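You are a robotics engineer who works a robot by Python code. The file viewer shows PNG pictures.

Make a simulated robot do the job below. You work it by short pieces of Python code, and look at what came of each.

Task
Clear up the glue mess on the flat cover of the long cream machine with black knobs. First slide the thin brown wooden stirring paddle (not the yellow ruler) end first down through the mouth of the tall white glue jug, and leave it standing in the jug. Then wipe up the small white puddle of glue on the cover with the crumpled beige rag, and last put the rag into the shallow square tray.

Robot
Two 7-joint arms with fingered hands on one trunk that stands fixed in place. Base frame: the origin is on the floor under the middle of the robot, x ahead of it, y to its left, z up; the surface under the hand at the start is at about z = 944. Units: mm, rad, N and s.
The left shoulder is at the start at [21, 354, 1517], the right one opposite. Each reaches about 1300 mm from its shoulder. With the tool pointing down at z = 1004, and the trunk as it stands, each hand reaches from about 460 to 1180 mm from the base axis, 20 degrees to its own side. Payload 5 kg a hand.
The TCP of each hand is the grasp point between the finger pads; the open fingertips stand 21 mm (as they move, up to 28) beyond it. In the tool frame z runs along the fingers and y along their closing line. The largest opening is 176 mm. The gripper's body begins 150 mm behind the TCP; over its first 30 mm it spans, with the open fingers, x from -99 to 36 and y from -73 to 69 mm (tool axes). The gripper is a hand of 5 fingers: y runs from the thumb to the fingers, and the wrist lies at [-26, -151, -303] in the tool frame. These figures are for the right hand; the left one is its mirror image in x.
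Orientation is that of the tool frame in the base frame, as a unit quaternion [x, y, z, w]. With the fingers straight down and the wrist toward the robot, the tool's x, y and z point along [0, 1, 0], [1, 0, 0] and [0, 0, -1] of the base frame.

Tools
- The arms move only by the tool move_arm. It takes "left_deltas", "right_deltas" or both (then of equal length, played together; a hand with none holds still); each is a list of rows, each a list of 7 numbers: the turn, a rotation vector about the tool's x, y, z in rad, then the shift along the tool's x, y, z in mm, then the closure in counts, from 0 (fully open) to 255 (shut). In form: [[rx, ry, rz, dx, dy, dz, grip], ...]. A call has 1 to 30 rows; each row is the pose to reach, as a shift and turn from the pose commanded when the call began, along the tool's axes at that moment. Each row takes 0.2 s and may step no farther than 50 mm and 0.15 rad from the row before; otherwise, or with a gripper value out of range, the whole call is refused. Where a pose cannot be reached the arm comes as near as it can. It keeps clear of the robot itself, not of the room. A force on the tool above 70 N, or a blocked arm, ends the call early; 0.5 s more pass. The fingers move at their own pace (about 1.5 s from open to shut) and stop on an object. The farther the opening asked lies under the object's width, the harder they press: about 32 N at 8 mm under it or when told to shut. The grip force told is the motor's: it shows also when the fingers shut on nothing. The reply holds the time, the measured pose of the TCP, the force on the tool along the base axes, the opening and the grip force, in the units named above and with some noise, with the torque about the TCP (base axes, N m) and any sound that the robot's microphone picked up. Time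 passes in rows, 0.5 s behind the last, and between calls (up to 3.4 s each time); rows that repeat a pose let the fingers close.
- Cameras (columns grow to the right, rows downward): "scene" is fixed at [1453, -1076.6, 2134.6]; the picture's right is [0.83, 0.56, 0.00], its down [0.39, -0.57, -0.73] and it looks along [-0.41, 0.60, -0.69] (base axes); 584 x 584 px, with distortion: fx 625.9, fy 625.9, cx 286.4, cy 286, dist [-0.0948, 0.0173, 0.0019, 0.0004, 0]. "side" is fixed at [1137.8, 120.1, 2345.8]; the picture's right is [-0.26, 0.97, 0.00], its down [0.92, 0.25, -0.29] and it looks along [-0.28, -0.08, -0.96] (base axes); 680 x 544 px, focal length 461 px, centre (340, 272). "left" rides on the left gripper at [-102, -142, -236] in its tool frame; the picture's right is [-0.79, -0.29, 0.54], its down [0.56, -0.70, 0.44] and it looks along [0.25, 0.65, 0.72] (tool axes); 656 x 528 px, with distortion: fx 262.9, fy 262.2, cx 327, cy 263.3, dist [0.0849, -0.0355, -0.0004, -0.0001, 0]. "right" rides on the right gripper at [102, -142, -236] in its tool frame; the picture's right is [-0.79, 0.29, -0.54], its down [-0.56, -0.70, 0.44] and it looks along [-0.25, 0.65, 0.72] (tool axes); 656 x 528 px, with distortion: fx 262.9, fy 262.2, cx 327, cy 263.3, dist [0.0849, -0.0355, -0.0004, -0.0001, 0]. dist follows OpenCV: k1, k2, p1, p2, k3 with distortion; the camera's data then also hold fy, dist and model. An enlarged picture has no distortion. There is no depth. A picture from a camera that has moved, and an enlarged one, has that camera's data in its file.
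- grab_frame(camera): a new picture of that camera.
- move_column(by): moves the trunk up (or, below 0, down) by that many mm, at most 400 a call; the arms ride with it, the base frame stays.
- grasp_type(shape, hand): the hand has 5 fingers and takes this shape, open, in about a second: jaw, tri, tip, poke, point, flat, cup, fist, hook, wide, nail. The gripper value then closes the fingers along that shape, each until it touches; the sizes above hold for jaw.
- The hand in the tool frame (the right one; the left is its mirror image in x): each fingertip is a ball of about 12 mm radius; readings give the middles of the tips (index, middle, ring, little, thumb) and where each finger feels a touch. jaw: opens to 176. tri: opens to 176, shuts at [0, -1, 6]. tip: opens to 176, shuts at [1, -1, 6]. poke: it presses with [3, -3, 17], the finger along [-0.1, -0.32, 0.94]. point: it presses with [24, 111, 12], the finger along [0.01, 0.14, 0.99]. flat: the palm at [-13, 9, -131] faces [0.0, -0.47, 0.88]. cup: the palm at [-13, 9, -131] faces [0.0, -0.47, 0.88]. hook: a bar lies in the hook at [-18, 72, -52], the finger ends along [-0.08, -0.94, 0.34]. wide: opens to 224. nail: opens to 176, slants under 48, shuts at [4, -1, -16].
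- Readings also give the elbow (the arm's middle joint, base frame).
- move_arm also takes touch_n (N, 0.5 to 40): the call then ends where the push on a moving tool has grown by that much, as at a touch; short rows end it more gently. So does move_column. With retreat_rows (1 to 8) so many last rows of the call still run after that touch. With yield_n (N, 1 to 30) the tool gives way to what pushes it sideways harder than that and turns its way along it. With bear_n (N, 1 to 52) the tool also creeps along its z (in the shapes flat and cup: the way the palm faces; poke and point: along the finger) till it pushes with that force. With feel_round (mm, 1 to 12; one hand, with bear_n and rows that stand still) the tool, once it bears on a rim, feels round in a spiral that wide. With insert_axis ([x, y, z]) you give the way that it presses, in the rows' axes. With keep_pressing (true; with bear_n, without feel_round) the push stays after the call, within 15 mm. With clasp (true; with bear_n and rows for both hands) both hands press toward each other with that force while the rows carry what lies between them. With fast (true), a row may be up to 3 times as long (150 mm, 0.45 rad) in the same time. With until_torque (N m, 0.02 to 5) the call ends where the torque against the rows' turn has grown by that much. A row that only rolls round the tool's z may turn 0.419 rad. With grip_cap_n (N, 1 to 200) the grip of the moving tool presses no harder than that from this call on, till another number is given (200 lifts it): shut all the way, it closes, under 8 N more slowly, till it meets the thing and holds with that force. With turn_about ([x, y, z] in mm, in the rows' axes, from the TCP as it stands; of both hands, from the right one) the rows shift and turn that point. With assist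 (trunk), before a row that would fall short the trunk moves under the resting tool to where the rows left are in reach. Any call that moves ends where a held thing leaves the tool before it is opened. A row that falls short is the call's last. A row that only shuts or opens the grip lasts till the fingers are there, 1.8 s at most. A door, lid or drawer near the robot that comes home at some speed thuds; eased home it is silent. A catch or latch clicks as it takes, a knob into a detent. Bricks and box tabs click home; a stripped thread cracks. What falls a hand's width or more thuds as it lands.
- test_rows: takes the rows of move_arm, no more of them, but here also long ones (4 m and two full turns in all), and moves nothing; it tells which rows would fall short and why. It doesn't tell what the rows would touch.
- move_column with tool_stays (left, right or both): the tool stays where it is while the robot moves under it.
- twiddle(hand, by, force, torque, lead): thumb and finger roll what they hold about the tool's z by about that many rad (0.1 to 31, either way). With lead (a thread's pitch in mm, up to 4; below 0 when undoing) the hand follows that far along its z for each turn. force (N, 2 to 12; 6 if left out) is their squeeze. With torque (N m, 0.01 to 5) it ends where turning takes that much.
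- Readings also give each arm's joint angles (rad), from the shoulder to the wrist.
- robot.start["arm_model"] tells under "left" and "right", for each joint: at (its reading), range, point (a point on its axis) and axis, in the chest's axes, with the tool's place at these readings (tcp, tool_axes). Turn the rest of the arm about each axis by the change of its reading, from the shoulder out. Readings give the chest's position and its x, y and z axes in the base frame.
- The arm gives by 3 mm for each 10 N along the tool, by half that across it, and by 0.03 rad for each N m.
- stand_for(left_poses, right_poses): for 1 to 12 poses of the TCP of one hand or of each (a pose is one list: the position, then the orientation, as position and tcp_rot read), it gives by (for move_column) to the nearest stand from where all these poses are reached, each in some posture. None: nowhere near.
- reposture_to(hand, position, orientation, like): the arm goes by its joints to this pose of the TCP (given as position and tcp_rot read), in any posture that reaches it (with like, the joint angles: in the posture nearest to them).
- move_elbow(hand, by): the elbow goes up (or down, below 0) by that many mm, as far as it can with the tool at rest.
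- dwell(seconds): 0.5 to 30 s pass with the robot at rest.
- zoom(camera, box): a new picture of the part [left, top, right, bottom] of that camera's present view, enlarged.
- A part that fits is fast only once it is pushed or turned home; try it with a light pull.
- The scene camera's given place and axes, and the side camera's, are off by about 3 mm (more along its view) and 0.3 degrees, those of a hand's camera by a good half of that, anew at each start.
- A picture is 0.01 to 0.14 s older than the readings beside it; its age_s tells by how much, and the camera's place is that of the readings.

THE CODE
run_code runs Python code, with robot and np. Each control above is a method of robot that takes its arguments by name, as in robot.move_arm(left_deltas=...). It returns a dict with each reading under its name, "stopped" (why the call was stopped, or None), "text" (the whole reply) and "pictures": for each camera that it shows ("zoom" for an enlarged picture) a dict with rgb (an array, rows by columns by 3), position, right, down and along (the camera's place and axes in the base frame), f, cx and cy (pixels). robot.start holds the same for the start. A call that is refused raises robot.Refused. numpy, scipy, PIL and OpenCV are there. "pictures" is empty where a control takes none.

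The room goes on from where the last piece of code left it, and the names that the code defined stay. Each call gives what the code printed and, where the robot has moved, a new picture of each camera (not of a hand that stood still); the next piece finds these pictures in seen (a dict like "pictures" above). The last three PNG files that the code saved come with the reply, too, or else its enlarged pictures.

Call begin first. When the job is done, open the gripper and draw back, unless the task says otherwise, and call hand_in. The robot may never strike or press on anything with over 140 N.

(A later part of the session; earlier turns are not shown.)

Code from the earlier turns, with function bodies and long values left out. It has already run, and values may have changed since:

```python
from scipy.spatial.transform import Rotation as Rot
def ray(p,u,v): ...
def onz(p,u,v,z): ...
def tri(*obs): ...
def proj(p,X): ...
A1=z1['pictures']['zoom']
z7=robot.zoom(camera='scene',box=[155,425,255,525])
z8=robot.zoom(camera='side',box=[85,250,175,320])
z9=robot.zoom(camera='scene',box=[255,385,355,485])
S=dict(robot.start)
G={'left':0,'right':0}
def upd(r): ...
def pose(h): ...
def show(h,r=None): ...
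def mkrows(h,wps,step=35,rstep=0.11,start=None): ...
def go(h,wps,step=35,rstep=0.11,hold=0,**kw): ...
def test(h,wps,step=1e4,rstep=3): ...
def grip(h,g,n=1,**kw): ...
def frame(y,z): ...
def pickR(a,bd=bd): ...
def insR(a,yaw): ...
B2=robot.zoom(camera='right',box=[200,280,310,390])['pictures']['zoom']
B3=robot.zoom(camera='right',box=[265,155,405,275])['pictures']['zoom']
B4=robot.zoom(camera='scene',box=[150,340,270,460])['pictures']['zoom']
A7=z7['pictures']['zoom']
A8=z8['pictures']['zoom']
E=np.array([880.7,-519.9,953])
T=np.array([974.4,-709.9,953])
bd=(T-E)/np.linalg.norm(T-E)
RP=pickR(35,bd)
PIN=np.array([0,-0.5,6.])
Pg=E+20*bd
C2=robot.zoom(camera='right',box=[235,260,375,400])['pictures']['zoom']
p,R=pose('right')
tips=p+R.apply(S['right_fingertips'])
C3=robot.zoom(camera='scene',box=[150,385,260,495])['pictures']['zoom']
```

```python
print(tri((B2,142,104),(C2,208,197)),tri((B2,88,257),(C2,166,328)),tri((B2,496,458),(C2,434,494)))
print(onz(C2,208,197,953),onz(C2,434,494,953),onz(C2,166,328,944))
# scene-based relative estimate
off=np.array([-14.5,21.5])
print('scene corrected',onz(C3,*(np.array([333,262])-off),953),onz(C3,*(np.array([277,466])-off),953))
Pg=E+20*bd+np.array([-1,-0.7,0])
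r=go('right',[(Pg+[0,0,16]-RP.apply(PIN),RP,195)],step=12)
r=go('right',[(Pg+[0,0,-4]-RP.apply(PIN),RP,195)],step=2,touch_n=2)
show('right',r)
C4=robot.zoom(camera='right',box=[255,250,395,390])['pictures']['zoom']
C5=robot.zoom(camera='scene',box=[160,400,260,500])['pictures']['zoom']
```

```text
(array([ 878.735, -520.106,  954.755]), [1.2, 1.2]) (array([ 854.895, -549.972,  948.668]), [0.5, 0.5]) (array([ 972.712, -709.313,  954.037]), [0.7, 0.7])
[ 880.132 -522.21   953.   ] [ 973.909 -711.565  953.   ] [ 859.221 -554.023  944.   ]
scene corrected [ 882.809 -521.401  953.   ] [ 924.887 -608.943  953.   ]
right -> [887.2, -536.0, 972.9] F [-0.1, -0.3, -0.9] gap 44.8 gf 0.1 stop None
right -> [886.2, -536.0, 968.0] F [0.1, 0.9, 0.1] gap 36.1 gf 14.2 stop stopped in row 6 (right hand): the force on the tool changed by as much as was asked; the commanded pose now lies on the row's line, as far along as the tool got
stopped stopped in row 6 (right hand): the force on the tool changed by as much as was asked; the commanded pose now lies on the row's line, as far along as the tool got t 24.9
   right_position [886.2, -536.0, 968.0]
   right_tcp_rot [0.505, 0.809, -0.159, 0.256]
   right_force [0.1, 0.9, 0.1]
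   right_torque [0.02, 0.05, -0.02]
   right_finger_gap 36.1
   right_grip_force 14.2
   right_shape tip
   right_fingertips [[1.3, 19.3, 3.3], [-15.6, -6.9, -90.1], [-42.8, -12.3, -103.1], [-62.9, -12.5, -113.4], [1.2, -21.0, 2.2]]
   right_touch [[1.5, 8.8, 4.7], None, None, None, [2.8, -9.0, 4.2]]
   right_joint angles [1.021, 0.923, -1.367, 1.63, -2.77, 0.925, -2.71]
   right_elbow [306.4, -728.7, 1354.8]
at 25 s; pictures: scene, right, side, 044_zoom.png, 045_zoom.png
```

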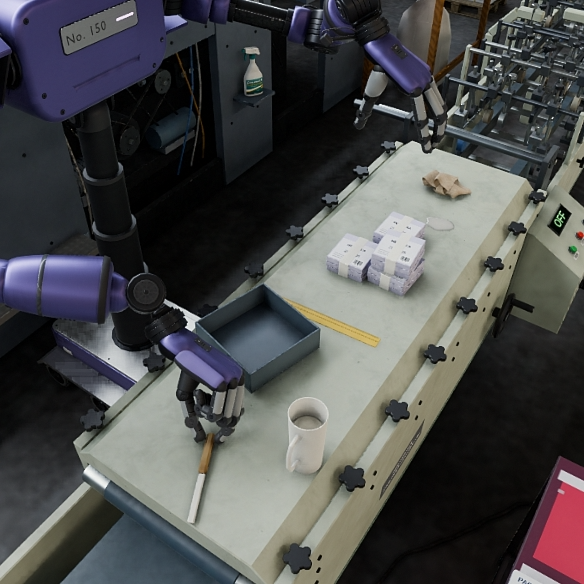

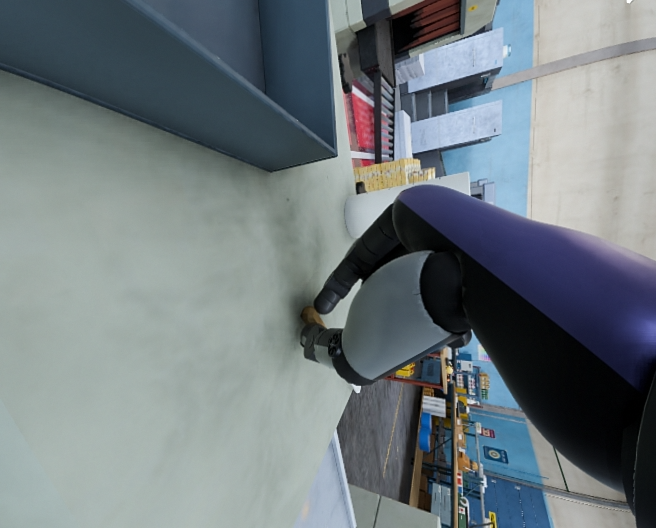

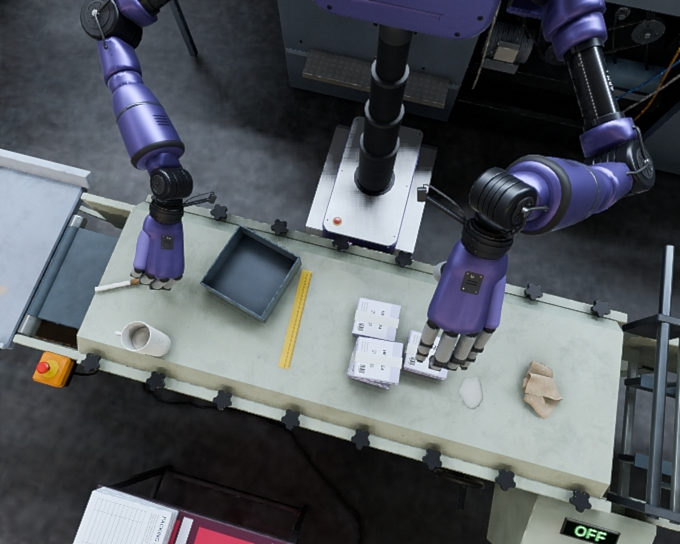

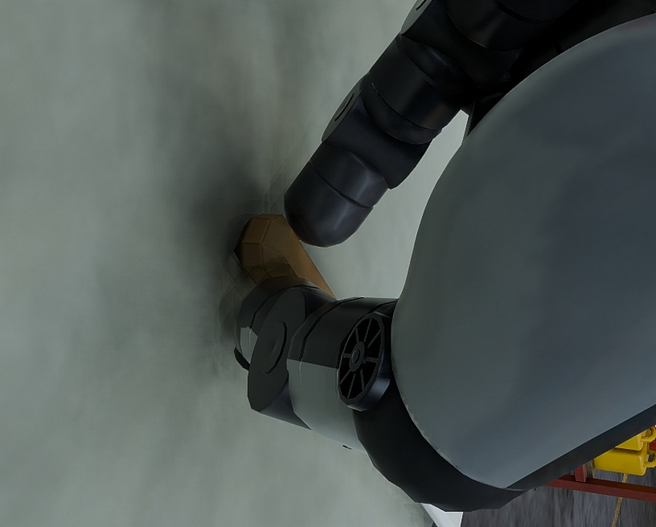

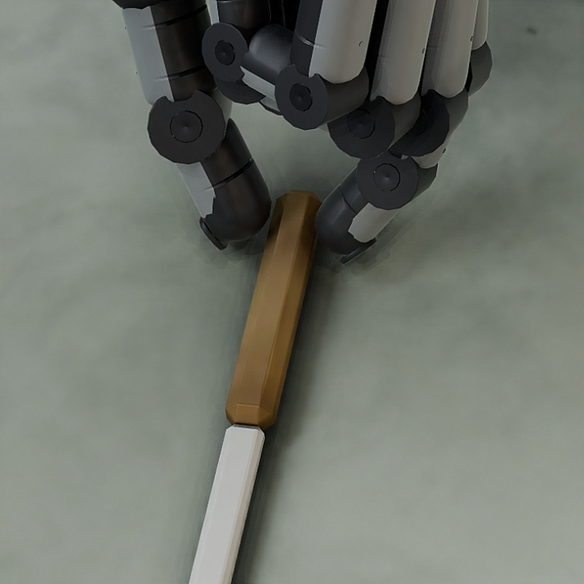

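```python
p,R=pose('right')
print('touch',p+R.apply([S['right_touch'][0],S['right_touch'][4]]))
tips=p+R.apply(S['right_fingertips']);print(tips[[0,4]],proj(C4,tips[[0,4]]),proj(C5,tips[[0,4]]))
print('end',tri((C4,250,243),(C5,298-off[0]*1.1,202-off[1]*1.1)))
print('spot',tri((B2,88,257),(C2,166,328)))
C6=robot.zoom(camera='side',box=[85,250,185,330])['pictures']['zoom']
C7=robot.zoom(camera='right',box=[285,285,345,345])['pictures']['zoom']
print(r['text'])
```

```text
touch [[ 894.757 -533.452  963.303]
 [ 878.176 -540.063  962.942]]
[[ 903.905 -528.262  964.577]
 [ 867.465 -545.483  965.483]] [[329.369 213.945]
 [288.594 331.927]] [[353.411 200.279]
 [250.413 184.703]]
end (array([ 878.756, -524.061,  952.067]), [0.9, 0.9])
spot (array([ 854.895, -549.972,  948.668]), [0.5, 0.5])
clock: 24.9
left_position: [874.9, 274.6, 1322.4]
left_tcp_rot: [0.707, 0.707, 0.0, -0.002]
left_force: [0.0, 0.1, -0.3]
left_torque: [0.04, -0.07, 0.0]
left_finger_gap: 175.5
left_grip_force: 0.0
left_shape: jaw
left_fingertips: [[-11.1, 100.1, 5.5], [19.1, 100.1, 6.8], [47.6, 101.4, -0.3], [75.1, 97.9, -32.3], [0.1, -101.1, 3.8]]
left_joint angles: [1.25, 0.578, -0.855, 1.695, 0.805, -1.679, 0.773]
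left_elbow: [440.1, 606.2, 1401.9]
right_position: [886.2, -536.0, 968.0]
right_tcp_rot: [0.505, 0.809, -0.159, 0.256]
right_force: [0.1, 0.9, 0.1]
right_torque: [0.02, 0.05, -0.02]
right_finger_gap: 36.1
right_grip_force: 14.2
right_shape: tip
right_fingertips: [[1.3, 19.3, 3.3], [-15.6, -6.9, -90.1], [-42.8, -12.3, -103.1], [-62.9, -12.5, -113.4], [1.2, -21.0, 2.2]]
right_touch: [[1.5, 8.8, 4.7], -, -, -, [2.8, -9.0, 4.2]]
right_joint angles: [1.021, 0.923, -1.367, 1.63, -2.77, 0.925, -2.71]
right_elbow: [306.4, -728.7, 1354.8]
right joints allow a turn about the tool's z of: [0.0, -0.175]
trunk travel left (down, up): [-676.0, 125.0]
chest position: [23.6, -0.2, 1519.0]
chest axes: [[0.9999, 0.0, -0.0171], [0.0, 1.0, 0.0], [0.0171, 0.0, 0.9999]]
stopped in row 6 (right hand): the force on the tool changed by as much as was asked; the commanded pose now lies on the row's line, as far along as the tool got
at 25 s; pictures: 047_zoom.png, 048_zoom.png
```

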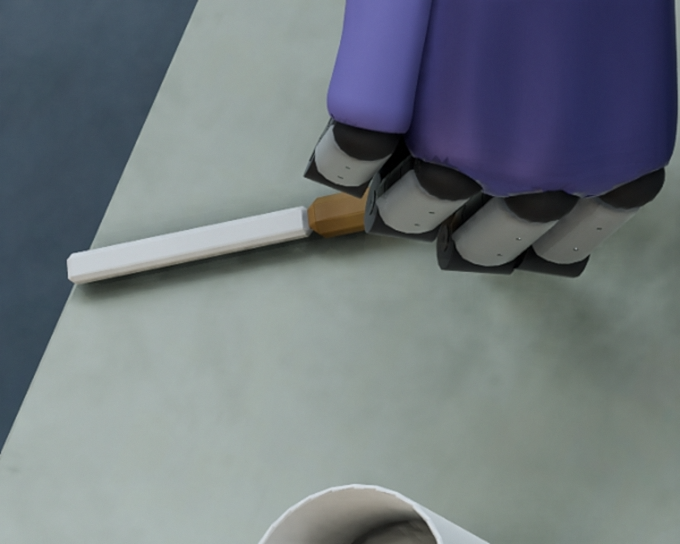

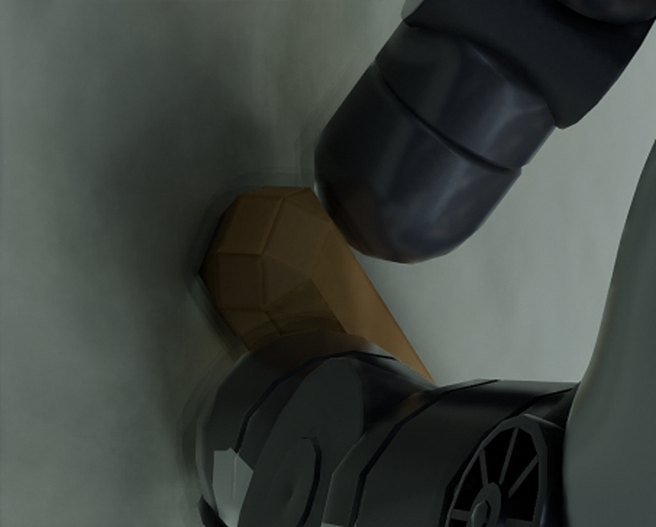

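```python
r=grip('right',150,2);show('right',r)
p,R=pose('right')
r=go('right',[(p+[0,0,-12],R,150)],step=1.0,touch_n=2.5)
show('right',r)
C5=robot.zoom(camera='scene',box=[160,400,260,500])['pictures']['zoom']
C4=robot.zoom(camera='right',box=[255,250,395,390])['pictures']['zoom']
```

```text
stopped None t 30.2
   right_position [886.3, -535.9, 967.7]
   right_tcp_rot [0.505, 0.809, -0.159, 0.255]
   right_force [-0.2, -0.7, -0.7]
   right_mean force [0.01, 0.01, 0.1]
   right_torque [0.0, 0.0, 0.0]
   right_finger_gap 68.0
   right_grip_force 0.0
   right_shape tip
   right_fingertips [[0.3, 47.5, 7.0], [-14.5, -6.8, -82.3], [-42.4, -13.2, -97.5], [-64.2, -14.1, -107.7], [-0.1, -50.5, 4.8]]
   right_joint angles [1.021, 0.922, -1.367, 1.63, -2.77, 0.925, -2.709]
   right_elbow [306.4, -728.7, 1354.8]
right -> [888.5, -533.1, 965.6] F [-0.2, 1.4, 0.1] gap 68.0 gf 0.1 stop stopped in row 3 (right hand): the force on the tool changed by as much as was asked; the commanded pose now lies on the row's line, as far along as the tool got
stopped stopped in row 3 (right hand): the force on the tool changed by as much as was asked; the commanded pose now lies on the row's line, as far along as the tool got t 31.4
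   right_position [888.5, -533.1, 965.6]
   right_tcp_rot [0.504, 0.809, -0.159, 0.256]
   right_force [-0.2, 1.4, 0.1]
   right_torque [-0.03, -0.01, -0.03]
   right_finger_gap 68.0
   right_grip_force 0.1
   right_shape tip
   right_fingertips [[0.3, 47.5, 7.0], [-14.5, -6.8, -82.3], [-42.4, -13.2, -97.5], [-64.2, -14.1, -107.7], [-0.1, -50.5, 4.8]]
   right_touch [None, None, None, None, [5.7, -57.4, 22.2]]
   right_joint angles [1.021, 0.922, -1.367, 1.63, -2.77, 0.927, -2.709]
   right_elbow [304.5, -731.4, 1350.7]
at 31 s; pictures: scene, right, side, 051_zoom.png, 052_zoom.png
```

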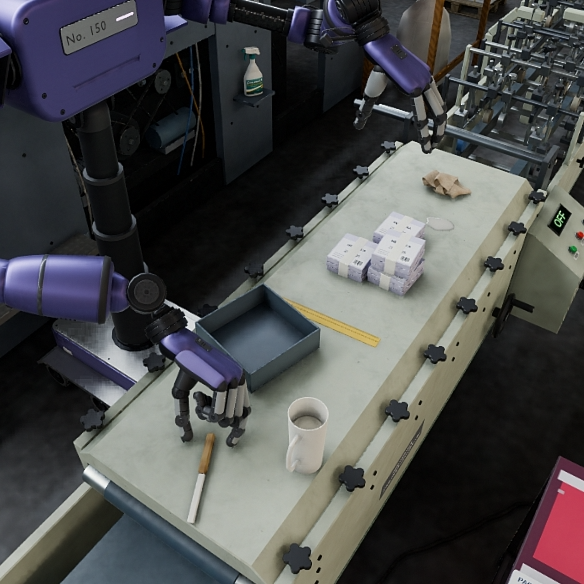

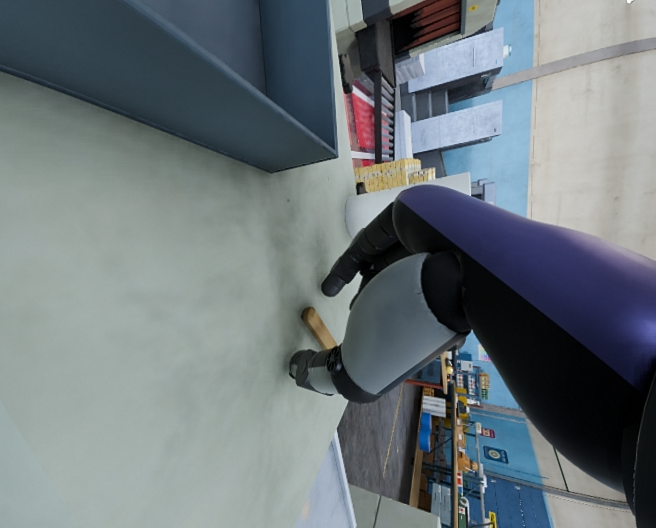

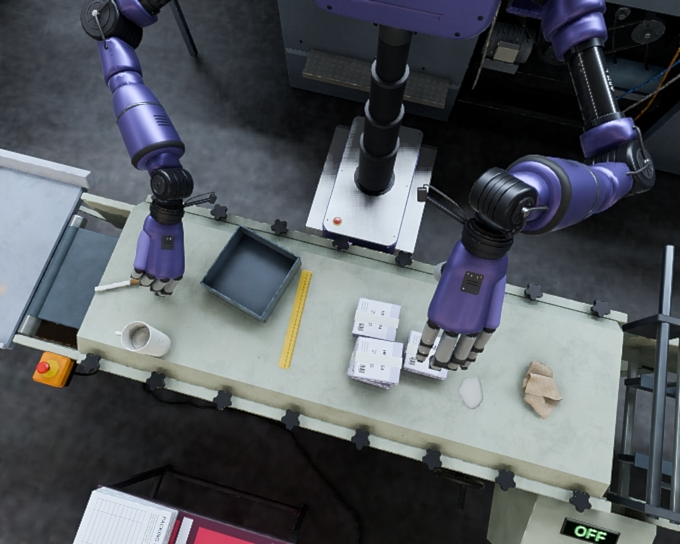

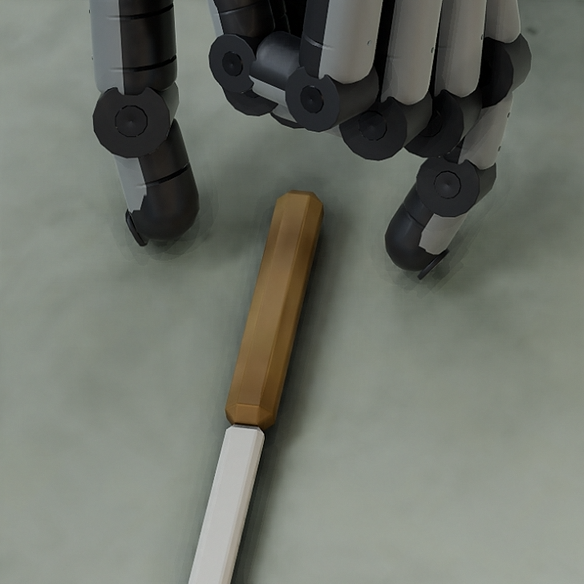

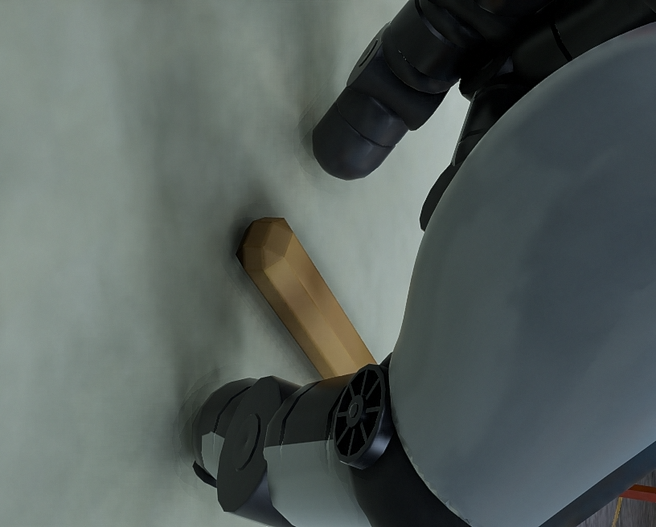

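```python
def rel(h,d,g=None,n=1,hold=0,**kw):
    p,R=pose(h);dl=R.inv().apply(np.array(d,float));g=G[h] if g is None else g
    rows=[[0,0,0,*map(float,dl*(i+1)/n),g] for i in range(n)];rows+=[rows[-1]]*hold
    r=upd(robot.move_arm(**{h+'_deltas':rows},**kw));G[h]=g
    print(h,'->',r[h+'_position'],'F',r.get(h+'_mean force',r[h+'_force']),'gap',r[h+'_finger_gap'],'gf',r[h+'_grip_force'],'stop',r['stopped'])
    return r
r=grip('right',255,6,grip_cap_n=5);show('right',r)
r=rel('right',[0,0,-3],n=3,hold=2);show('right',r)
p,R=pose('right')
for t in r.get('right_touch',[]):
    if t: print(p+R.apply(t))
C4=robot.zoom(camera='right',box=[285,285,345,345])['pictures']['zoom']
C5=robot.zoom(camera='scene',box=[160,400,260,500])['pictures']['zoom']
```

```text
stopped None t 33.1
   right_position [886.6, -535.7, 966.6]
   right_tcp_rot [0.504, 0.809, -0.158, 0.257]
   right_force [1.0, 0.4, 1.2]
   right_mean force [0.02, -0.02, 0.94]
   right_torque [0.01, -0.05, -0.01]
   right_finger_gap 14.2
   right_grip_force 0.1
   right_shape tip
   right_fingertips [[1.4, 22.4, 8.4], [-14.5, -6.8, -82.3], [-42.4, -13.2, -97.5], [-64.2, -14.1, -107.7], [0.2, -21.3, 6.6]]
   right_touch [[4.9, 24.5, 21.3], None, None, None, None]
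   right_joint angles [1.021, 0.923, -1.367, 1.63, -2.772, 0.925, -2.709]
   right_elbow [307.7, -730.0, 1351.8]
right -> [887.1, -535.6, 966.2] F [0.44, -0.4, 5.7] gap 12.5 gf 4.8 stop None
stopped None t 34.6
   right_position [887.1, -535.6, 966.2]
   right_tcp_rot [0.506, 0.808, -0.157, 0.257]
   right_force [-0.4, -0.7, 6.5]
   right_mean force [0.44, -0.4, 5.7]
   right_torque [0.0, -0.14, -0.02]
   right_finger_gap 12.5
   right_grip_force 4.8
   right_shape tip
   right_fingertips [[0.8, 19.5, 7.3], [-15.3, -6.1, -99.3], [-44.5, -10.2, -110.9], [-64.0, -11.3, -119.9], [0.1, -20.7, 5.1]]
   right_touch [[3.4, 15.6, 14.7], None, None, None, [0.4, -8.4, 5.9]]
   right_joint angles [1.019, 0.922, -1.365, 1.63, -2.779, 0.923, -2.702]
   right_elbow [303.6, -729.2, 1351.8]
[ 903.683 -533.81   952.314]
[ 880.922 -542.02   961.087]
at 35 s; pictures: scene, right, side, 056_zoom.png, 057_zoom.png
```

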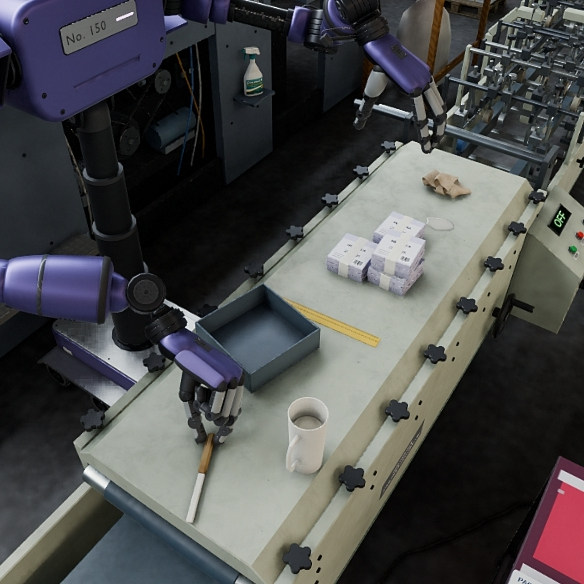

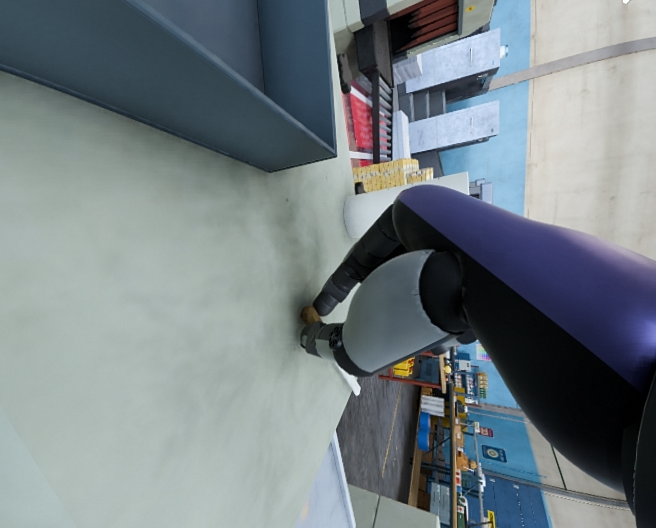

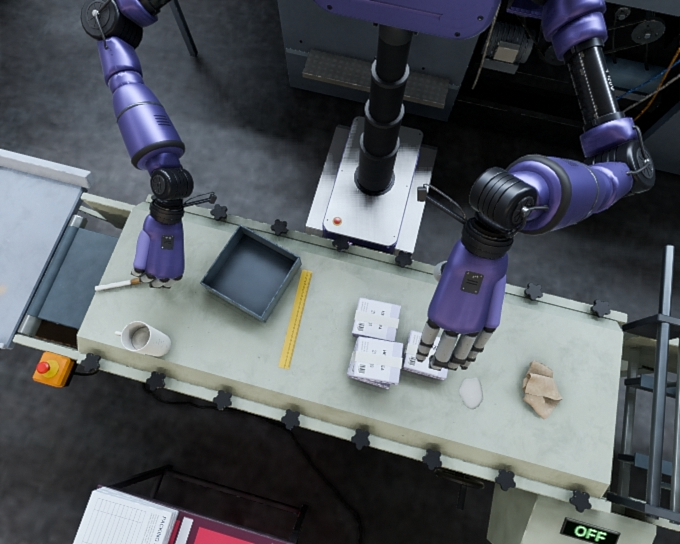

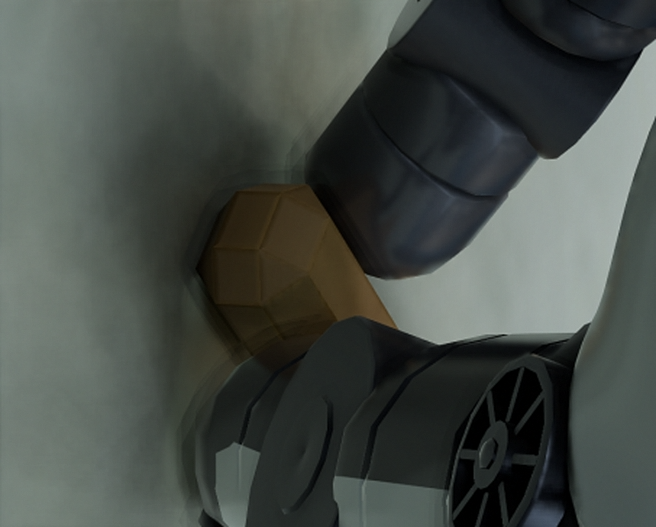

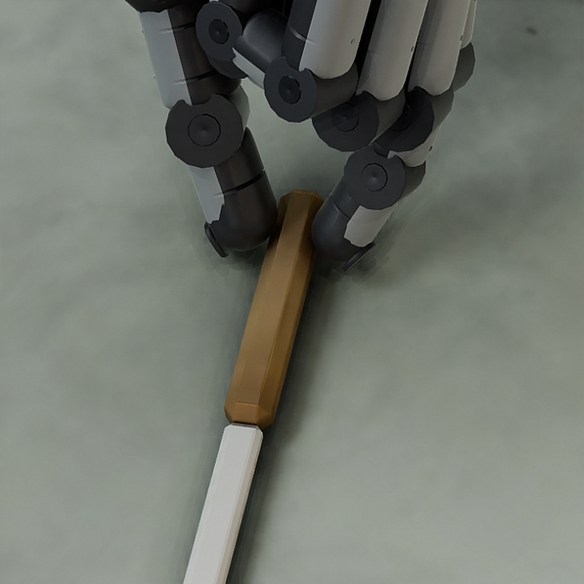

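```python
r=grip('right',255,4,grip_cap_n=16);show('right',r)
r=rel('right',[0,0,24],n=8,hold=3);show('right',r)
C4=robot.zoom(camera='right',box=[265,270,395,410])['pictures']['zoom']
C5=robot.zoom(camera='scene',box=[140,400,270,530])['pictures']['zoom']
```

```text
stopped None t 35.5
   right_position [888.1, -533.5, 967.3]
   right_tcp_rot [0.507, 0.807, -0.157, 0.258]
   right_force [0.6, 0.3, 5.7]
   right_mean force [1.22, -0.28, 5.29]
   right_torque [0.0, -0.17, 0.02]
   right_finger_gap 12.9
   right_grip_force 16.1
   right_shape tip
   right_fingertips [[0.8, 19.5, 7.3], [-14.3, -4.5, -102.1], [-44.3, -8.2, -113.9], [-64.9, -10.4, -122.6], [0.5, -19.1, 4.5]]
   right_touch [[3.6, 12.9, 10.4], None, None, None, [1.1, -7.9, 5.9]]
   right_joint angles [1.018, 0.922, -1.365, 1.63, -2.78, 0.922, -2.702]
   right_elbow [303.6, -729.2, 1351.8]
right -> [887.6, -534.3, 984.8] F [-0.1, -0.2, -0.6] gap 0.1 gf 6.6 stop stopped in row 9 (right hand): the held thing left the tool; the commanded pose is now the measured one
stopped stopped in row 9 (right hand): the held thing left the tool; the commanded pose is now the measured one t 37.7
   right_position [887.6, -534.3, 984.8]
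   right_tcp_rot [0.504, 0.809, -0.159, 0.256]
   right_force [-0.1, -0.2, -0.6]
   right_torque [-0.02, -0.01, -0.02]
   right_finger_gap 0.1
   right_grip_force 6.6
   right_shape tip
   right_fingertips [[2.1, 11.8, 8.1], [-14.9, -6.1, -82.6], [-44.0, -13.0, -97.3], [-64.0, -14.3, -108.2], [-0.2, -12.1, 4.6]]
   right_joint angles [1.044, 0.934, -1.363, 1.653, -2.742, 0.946, -2.726]
   right_elbow [306.5, -733.6, 1356.9]
at 38 s; pictures: scene, right, side, 061_zoom.png, 062_zoom.png
```

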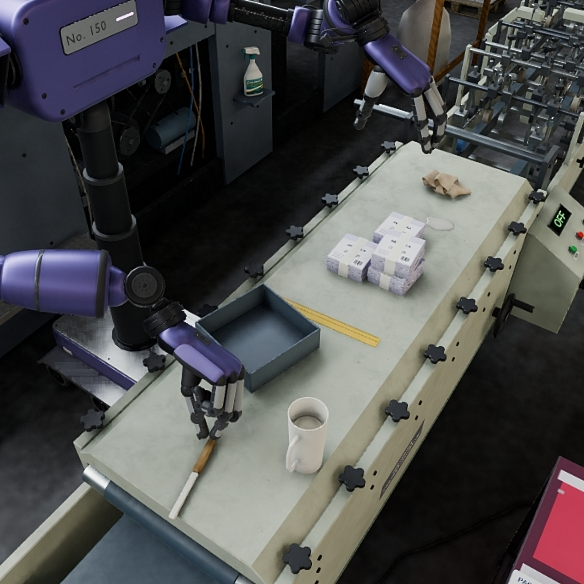

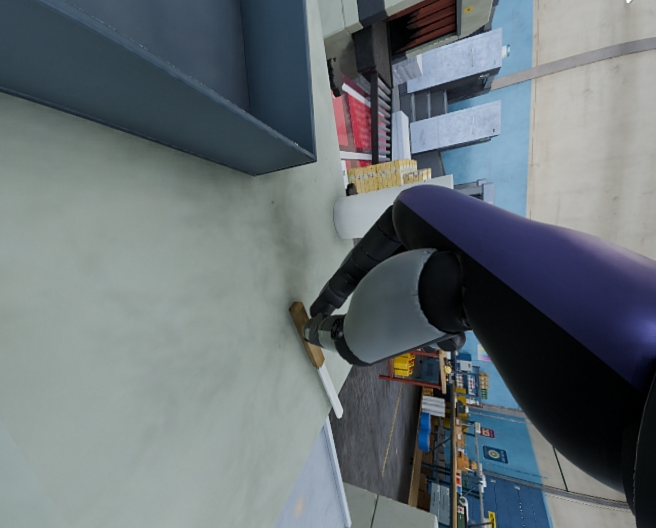

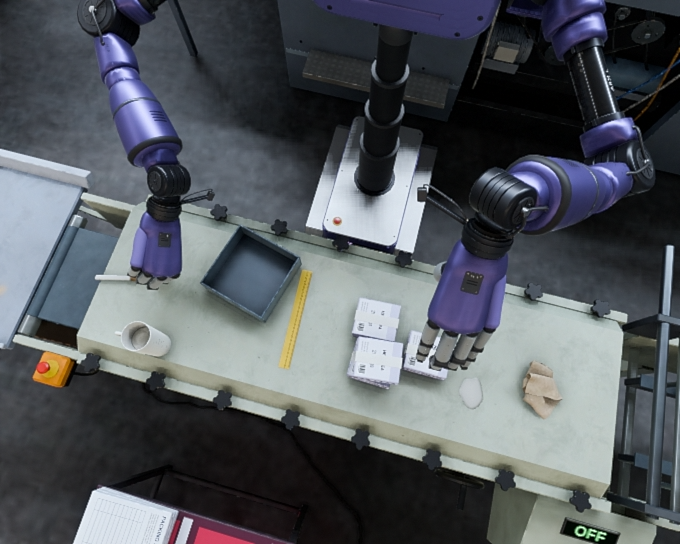

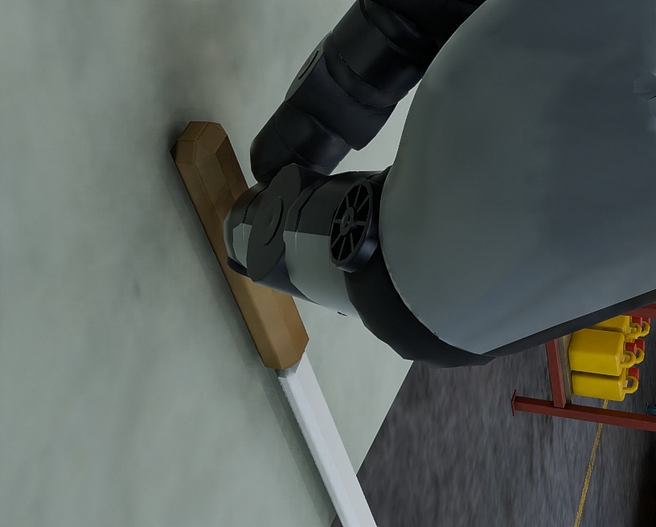

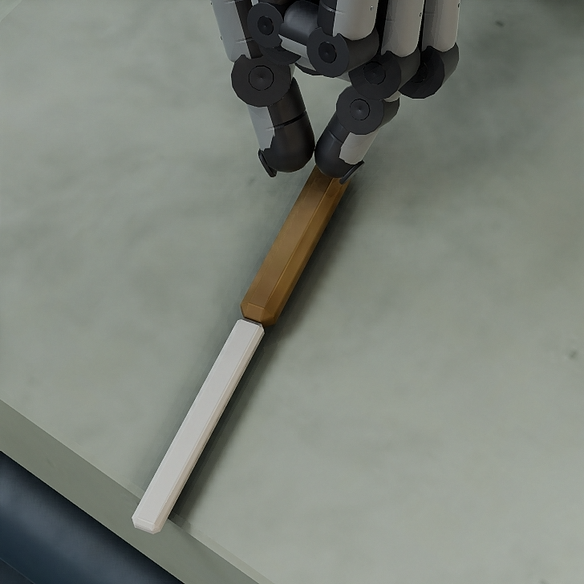

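```python
r=rel('right',[0,0,45],g=150,n=3)
r=upd(robot.grasp_type(shape='nail',hand='right'));G['right']=0
r=grip('right',205,2);show('right',r)
D1=robot.zoom(camera='right',box=[220,265,370,415])['pictures']['zoom']
D2=robot.zoom(camera='scene',box=[155,350,265,460])['pictures']['zoom']
D3=robot.zoom(camera='scene',box=[145,420,255,530])['pictures']['zoom']
```

```text
right -> [885.9, -535.5, 1030.8] F [-0.2, -0.9, -0.3] gap 68.9 gf 0.0 stop None
stopped None t 42.5
   right_position [887.1, -535.6, 1030.3]
   right_tcp_rot [0.504, 0.809, -0.159, 0.256]
   right_force [0.7, -1.0, -0.1]
   right_mean force [-0.11, 0.01, 0.23]
   right_torque [0.04, 0.0, -0.01]
   right_finger_gap 35.1
   right_grip_force 0.2
   right_shape nail
   right_fingertips [[3.4, 29.8, -13.1], [-14.5, -7.2, -82.8], [-44.0, -13.0, -97.3], [-63.7, -14.5, -107.8], [3.2, -31.8, -16.5]]
   right_joint angles [1.093, 0.962, -1.351, 1.703, -2.683, 0.993, -2.763]
   right_elbow [302.7, -742.5, 1380.0]
at 42 s; pictures: scene, right, side, 067_zoom.png, 068_zoom.png, 069_zoom.png
```

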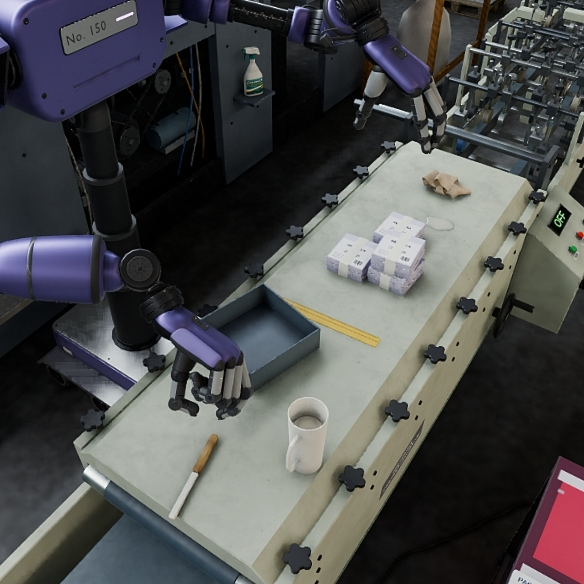

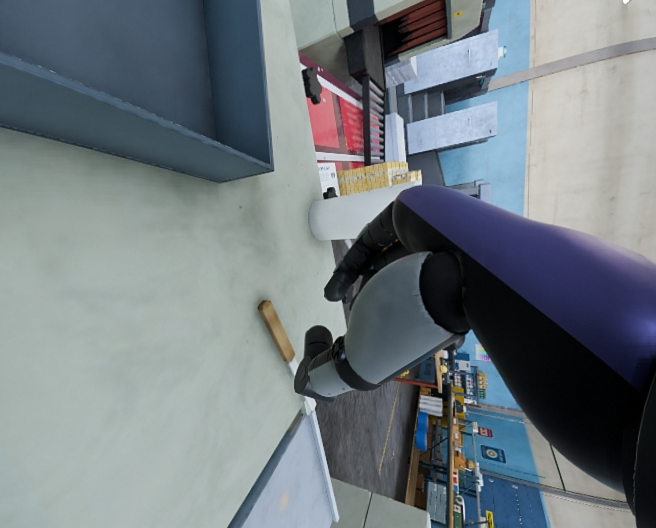

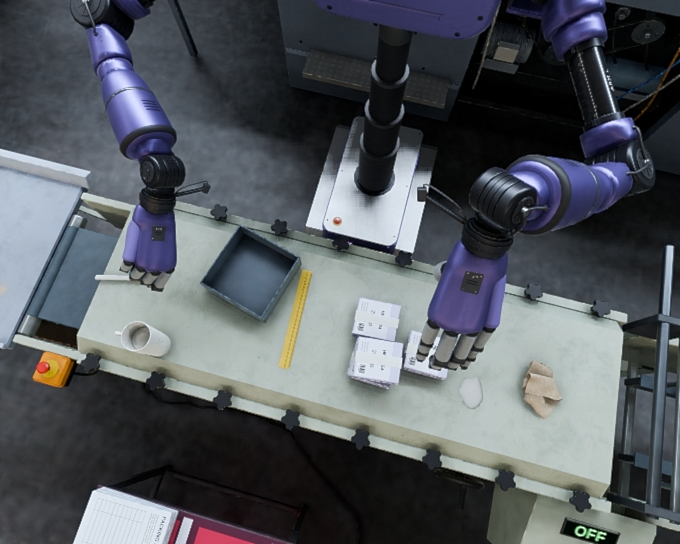

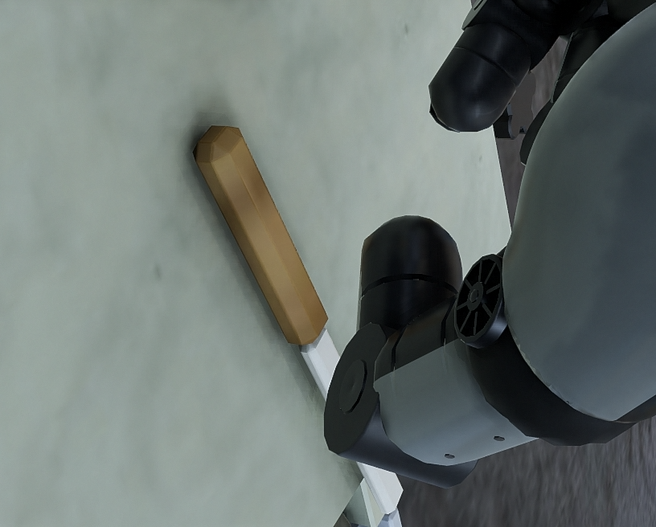

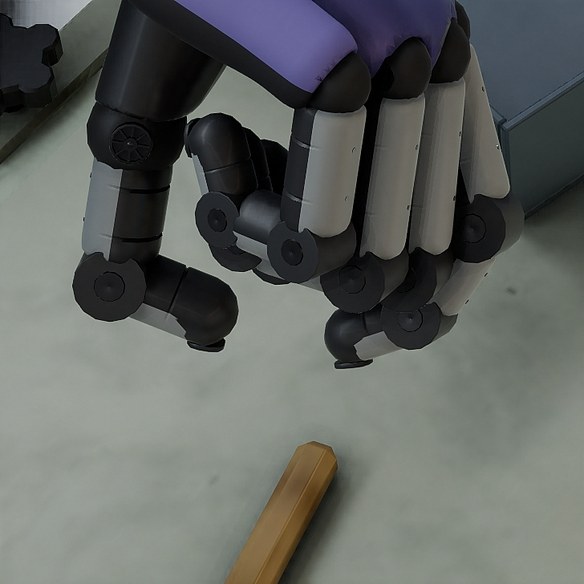

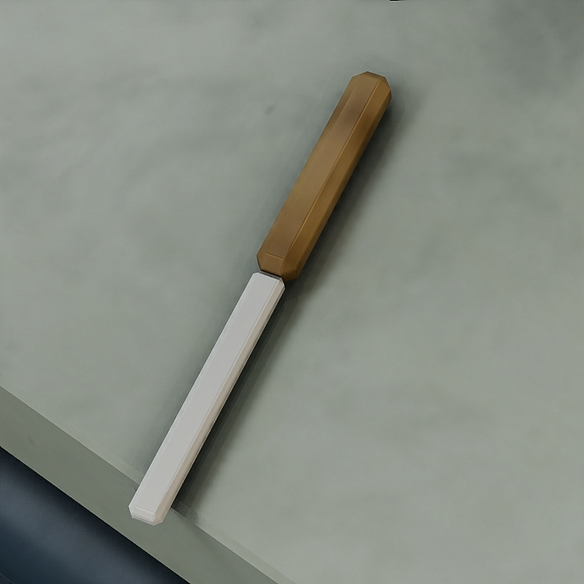

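```python
print(onz(D1,207,152,953.5),onz(D1,315,339,953.5),onz(D1,157,270,944), '(spot before 858.7,-553)')
print(onz(D3,373,80,953.5),onz(D3,272,273,953.5),onz(D3,146,518,953.5),onz(D3,270,107,944))
E=onz(D1,207,152,953.5);J=onz(D1,315,339,953.5)
s1=onz(D3,373,80,953.5);s2=onz(D3,146,518,953.5)
print((J-E)/np.linalg.norm(J-E),(s2-s1)/np.linalg.norm(s2-s1))
bd=((J-E)/np.linalg.norm(J-E)+(s2-s1)/np.linalg.norm(s2-s1));bd/=np.linalg.norm(bd)
RP=pickR(30,bd)*Rot.from_rotvec([np.radians(-1.5),0,0])
print(RP.apply([[3.4,22,-13.1],[3.2,-22,-16.5]]))
PIN=np.array([3.3,-0.8,-15.])
Pg=E+23*bd
r=go('right',[(np.array([Pg[0],Pg[1],990])-RP.apply(PIN),RP,198)],step=15,hold=2);show('right',r)
D4=robot.zoom(camera='right',box=[255,260,385,390])['pictures']['zoom']
D5=robot.zoom(camera='scene',box=[160,390,260,490])['pictures']['zoom']
print(proj(D4,[E,Pg]))
```

```text
[ 883.418 -523.208  953.5  ] [ 913.526 -619.122  953.5  ] [ 857.828 -552.705  944.   ] (spot before 858.7,-553)
[ 889.811 -531.019  953.5  ] [ 913.441 -624.864  953.5  ] [ 941.05  -731.261  953.5  ] [ 857.444 -561.812  944.   ]
[ 0.3   -0.954  0.   ] [ 0.248 -0.969  0.   ]
[[ 18.144  15.334  10.14 ]
 [-24.505   4.181  12.186]]
right -> [893.6, -554.8, 978.2] F [-0.5, 0.2, -0.1] gap 36.8 gf 0.1 stop None
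stopped None t 44.0
   right_position [893.6, -554.8, 978.2]
   right_tcp_rot [0.579, 0.773, -0.145, 0.215]
   right_force [-0.5, 0.2, -0.1]
   right_mean force [0.36, 0.03, -0.29]
   right_torque [0.0, 0.02, 0.01]
   right_finger_gap 36.8
   right_grip_force 0.1
   right_shape nail
   right_fingertips [[2.5, 31.9, -13.0], [-14.5, -7.2, -82.8], [-44.0, -13.0, -97.3], [-63.7, -14.5, -107.8], [2.5, -33.3, -17.1]]
   right_joint angles [1.035, 0.915, -1.325, 1.59, -2.704, 0.986, -2.618]
   right_elbow [311.6, -727.1, 1354.9]
[[194.543 174.084]
 [236.839 227.615]]
at 44 s; pictures: scene, right, side, 072_zoom.png, 073_zoom.png
```

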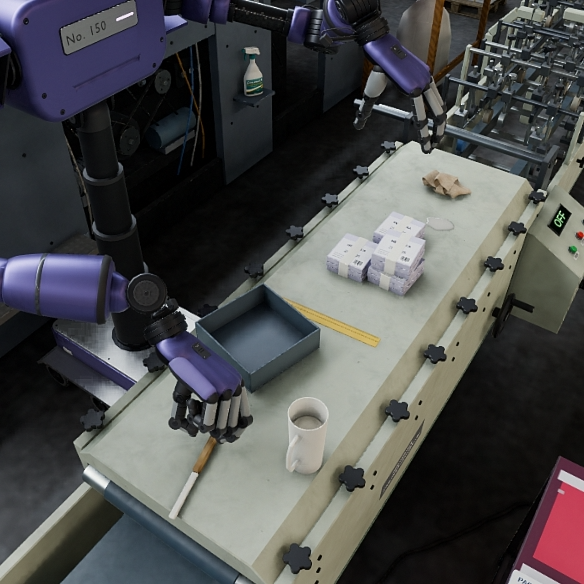

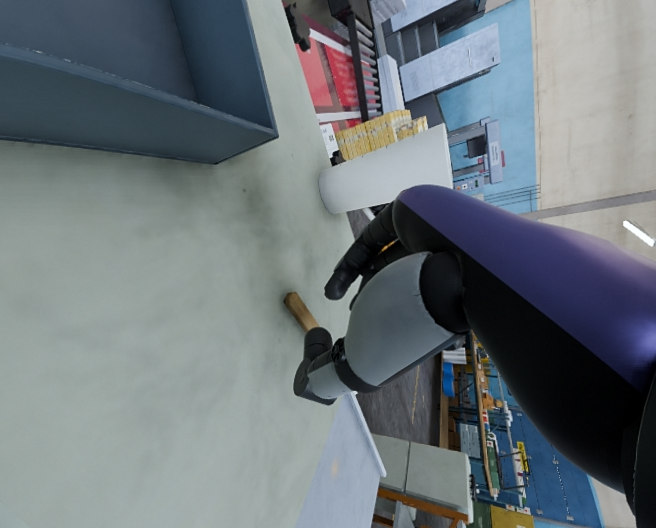

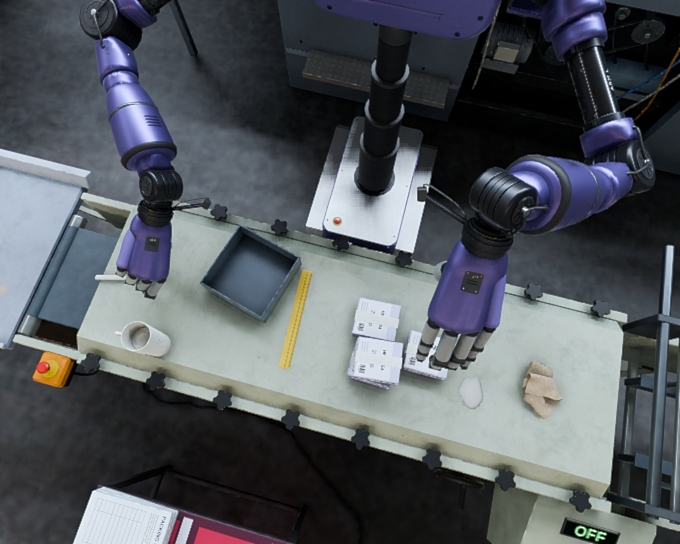

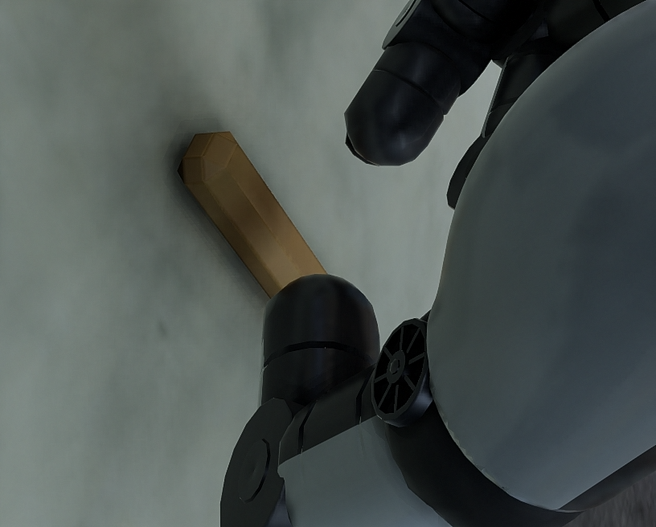

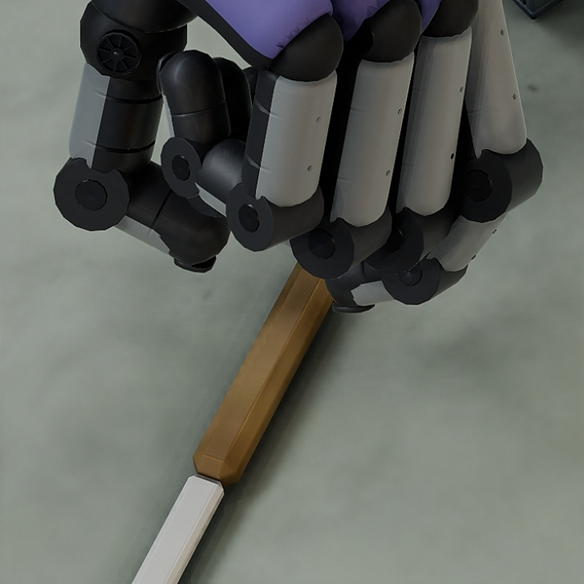

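```python
print(onz(D4,194,163,953.5),onz(D4,163,328,944))
r=rel('right',[1,1.5,-20],n=4)
r=rel('right',[0,0,-18],n=12,touch_n=2.5);show('right',r)
p,R=pose('right');print(p+R.apply(r['right_fingertips']))
for t in r.get('right_touch',[]):
    if t: print('touch',p+R.apply(t))
D4=robot.zoom(camera='right',box=[275,265,375,365])['pictures']['zoom']
D5=robot.zoom(camera='scene',box=[160,390,260,490])['pictures']['zoom']
```

```text
[ 884.921 -520.809  953.5  ] [ 859.538 -553.334  944.   ]
right -> [894.6, -552.8, 959.6] F [0.9, -0.7, -0.1] gap 36.8 gf 0.1 stop None
right -> [893.9, -552.6, 948.5] F [0.0, -1.1, 0.0] gap 36.8 gf 0.1 stop stopped in row 9 (right hand): the force on the tool changed by as much as was asked; the commanded pose now lies on the row's line, as far along as the tool got
stopped stopped in row 9 (right hand): the force on the tool changed by as much as was asked; the commanded pose now lies on the row's line, as far along as the tool got t 47.4
   right_position [893.9, -552.6, 948.5]
   right_tcp_rot [0.579, 0.773, -0.145, 0.215]
   right_force [0.0, -1.1, 0.0]
   right_torque [-0.01, -0.01, 0.03]
   right_finger_gap 36.8
   right_grip_force 0.1
   right_shape nail
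   right_fingertips [[2.5, 31.9, -13.0], [-14.5, -7.2, -82.8], [-44.0, -13.0, -97.3], [-63.7, -14.5, -107.8], [2.5, -33.3, -17.1]]
   right_joint angles [1.009, 0.892, -1.335, 1.552, -2.738, 0.956, -2.594]
   right_elbow [313.5, -723.3, 1343.4]
[[ 921.712 -535.197  959.292]
 [ 876.825 -527.57  1027.239]
 [ 875.881 -546.943 1054.404]
 [ 877.388 -558.812 1073.31 ]
 [ 858.611 -552.001  961.224]]
at 47 s; pictures: scene, right, side, 077_zoom.png, 078_zoom.png
```

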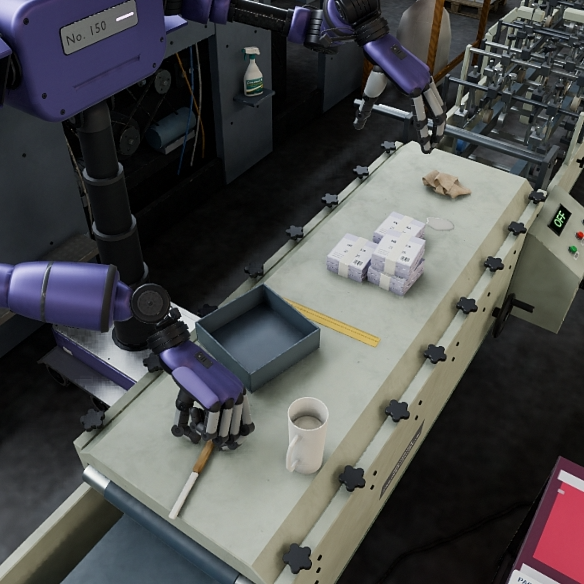

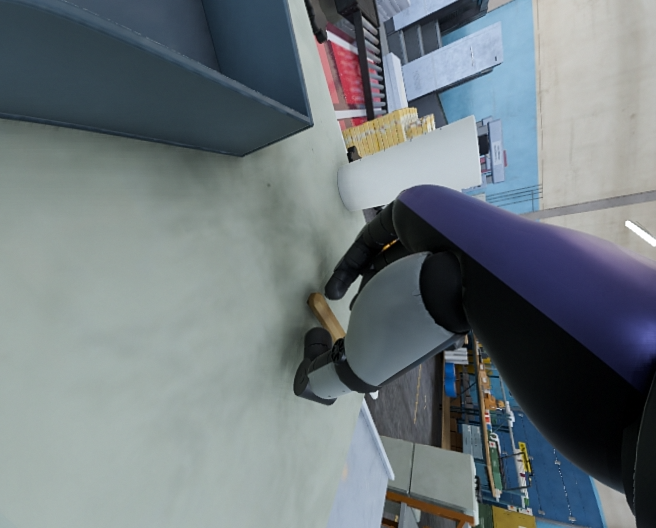

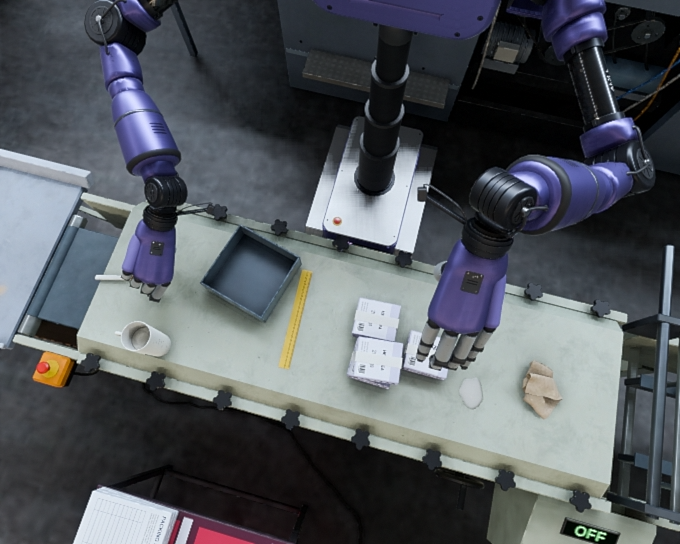

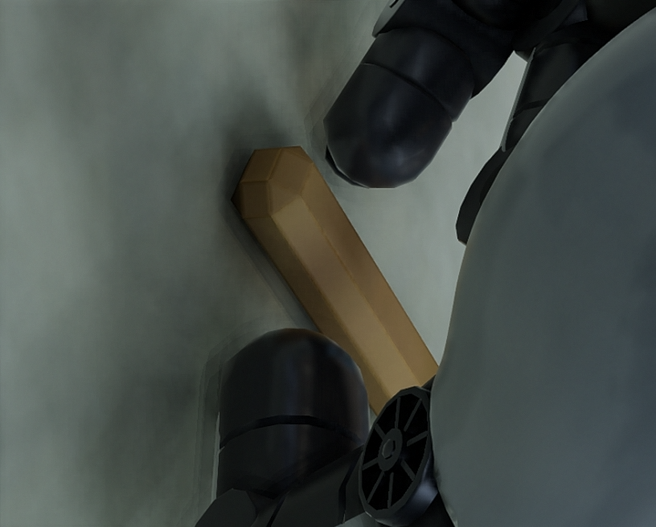

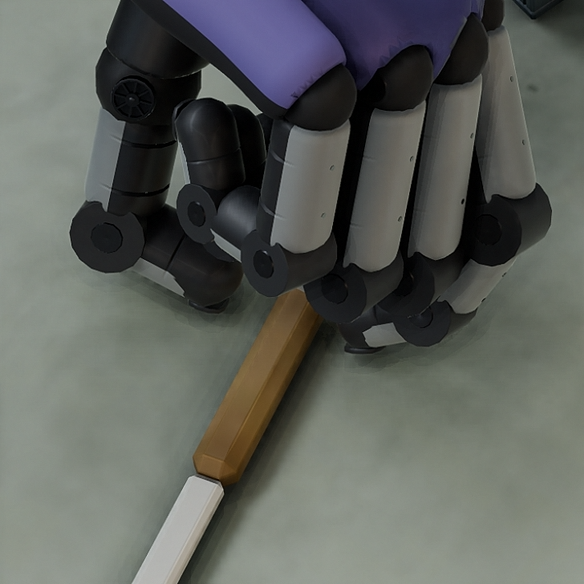

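```python
def contacts(h):
    p,R=pose(h);print('tips',(p+R.apply(S[h+'_fingertips']))[[0,4]].round(1).tolist())
    for t in r.get(h+'_touch',[]):
        if t: print('touch',t,p+R.apply(t))
r=rel('right',[0,0,-2],n=2,hold=2);contacts('right')
r=grip('right',255,10,grip_cap_n=5,bear_n=3);show('right',r);contacts('right')
D4=robot.zoom(camera='right',box=[295,275,355,335])['pictures']['zoom']
D5=robot.zoom(camera='scene',box=[160,390,260,490])['pictures']['zoom']
```

```text
right -> [895.3, -553.2, 947.9] F [0.07, -0.25, 1.9] gap 37.9 gf 0.1 stop None
tips [[923.2, -535.8, 958.6], [859.3, -551.9, 960.6]]
touch [8.8, 27.4, 0.3] [ 919.498 -538.156  943.846]
touch [12.4, -26.9, -3.7] [ 865.989 -548.837  944.309]
stopped None t 50.9
   right_position [895.8, -552.8, 950.3]
   right_tcp_rot [0.579, 0.773, -0.143, 0.214]
   right_force [0.0, 0.2, 3.9]
   right_mean force [0.93, 0.15, 3.68]
   right_torque [0.05, 0.0, 0.01]
   right_finger_gap 11.5
   right_grip_force 4.7
   right_shape nail
   right_fingertips [[5.3, 16.6, -13.7], [-15.6, -5.6, -99.9], [-43.6, -8.9, -111.1], [-64.0, -10.4, -120.5], [2.5, -23.2, -17.1]]
   right_touch [[5.8, 7.4, -11.0], None, None, None, [4.0, -10.7, -15.3]]
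   right_joint angles [1.007, 0.892, -1.335, 1.55, -2.74, 0.953, -2.594]
   right_elbow [313.5, -723.3, 1343.4]
tips [[908.2, -537.2, 960.0], [870.2, -549.4, 963.3]]
touch [5.8, 7.4, -11.0] [ 899.689 -540.665  957.157]
touch [4.0, -10.7, -15.3] [ 882.078 -545.361  961.297]
at 51 s; pictures: scene, right, side, 082_zoom.png, 083_zoom.png
```

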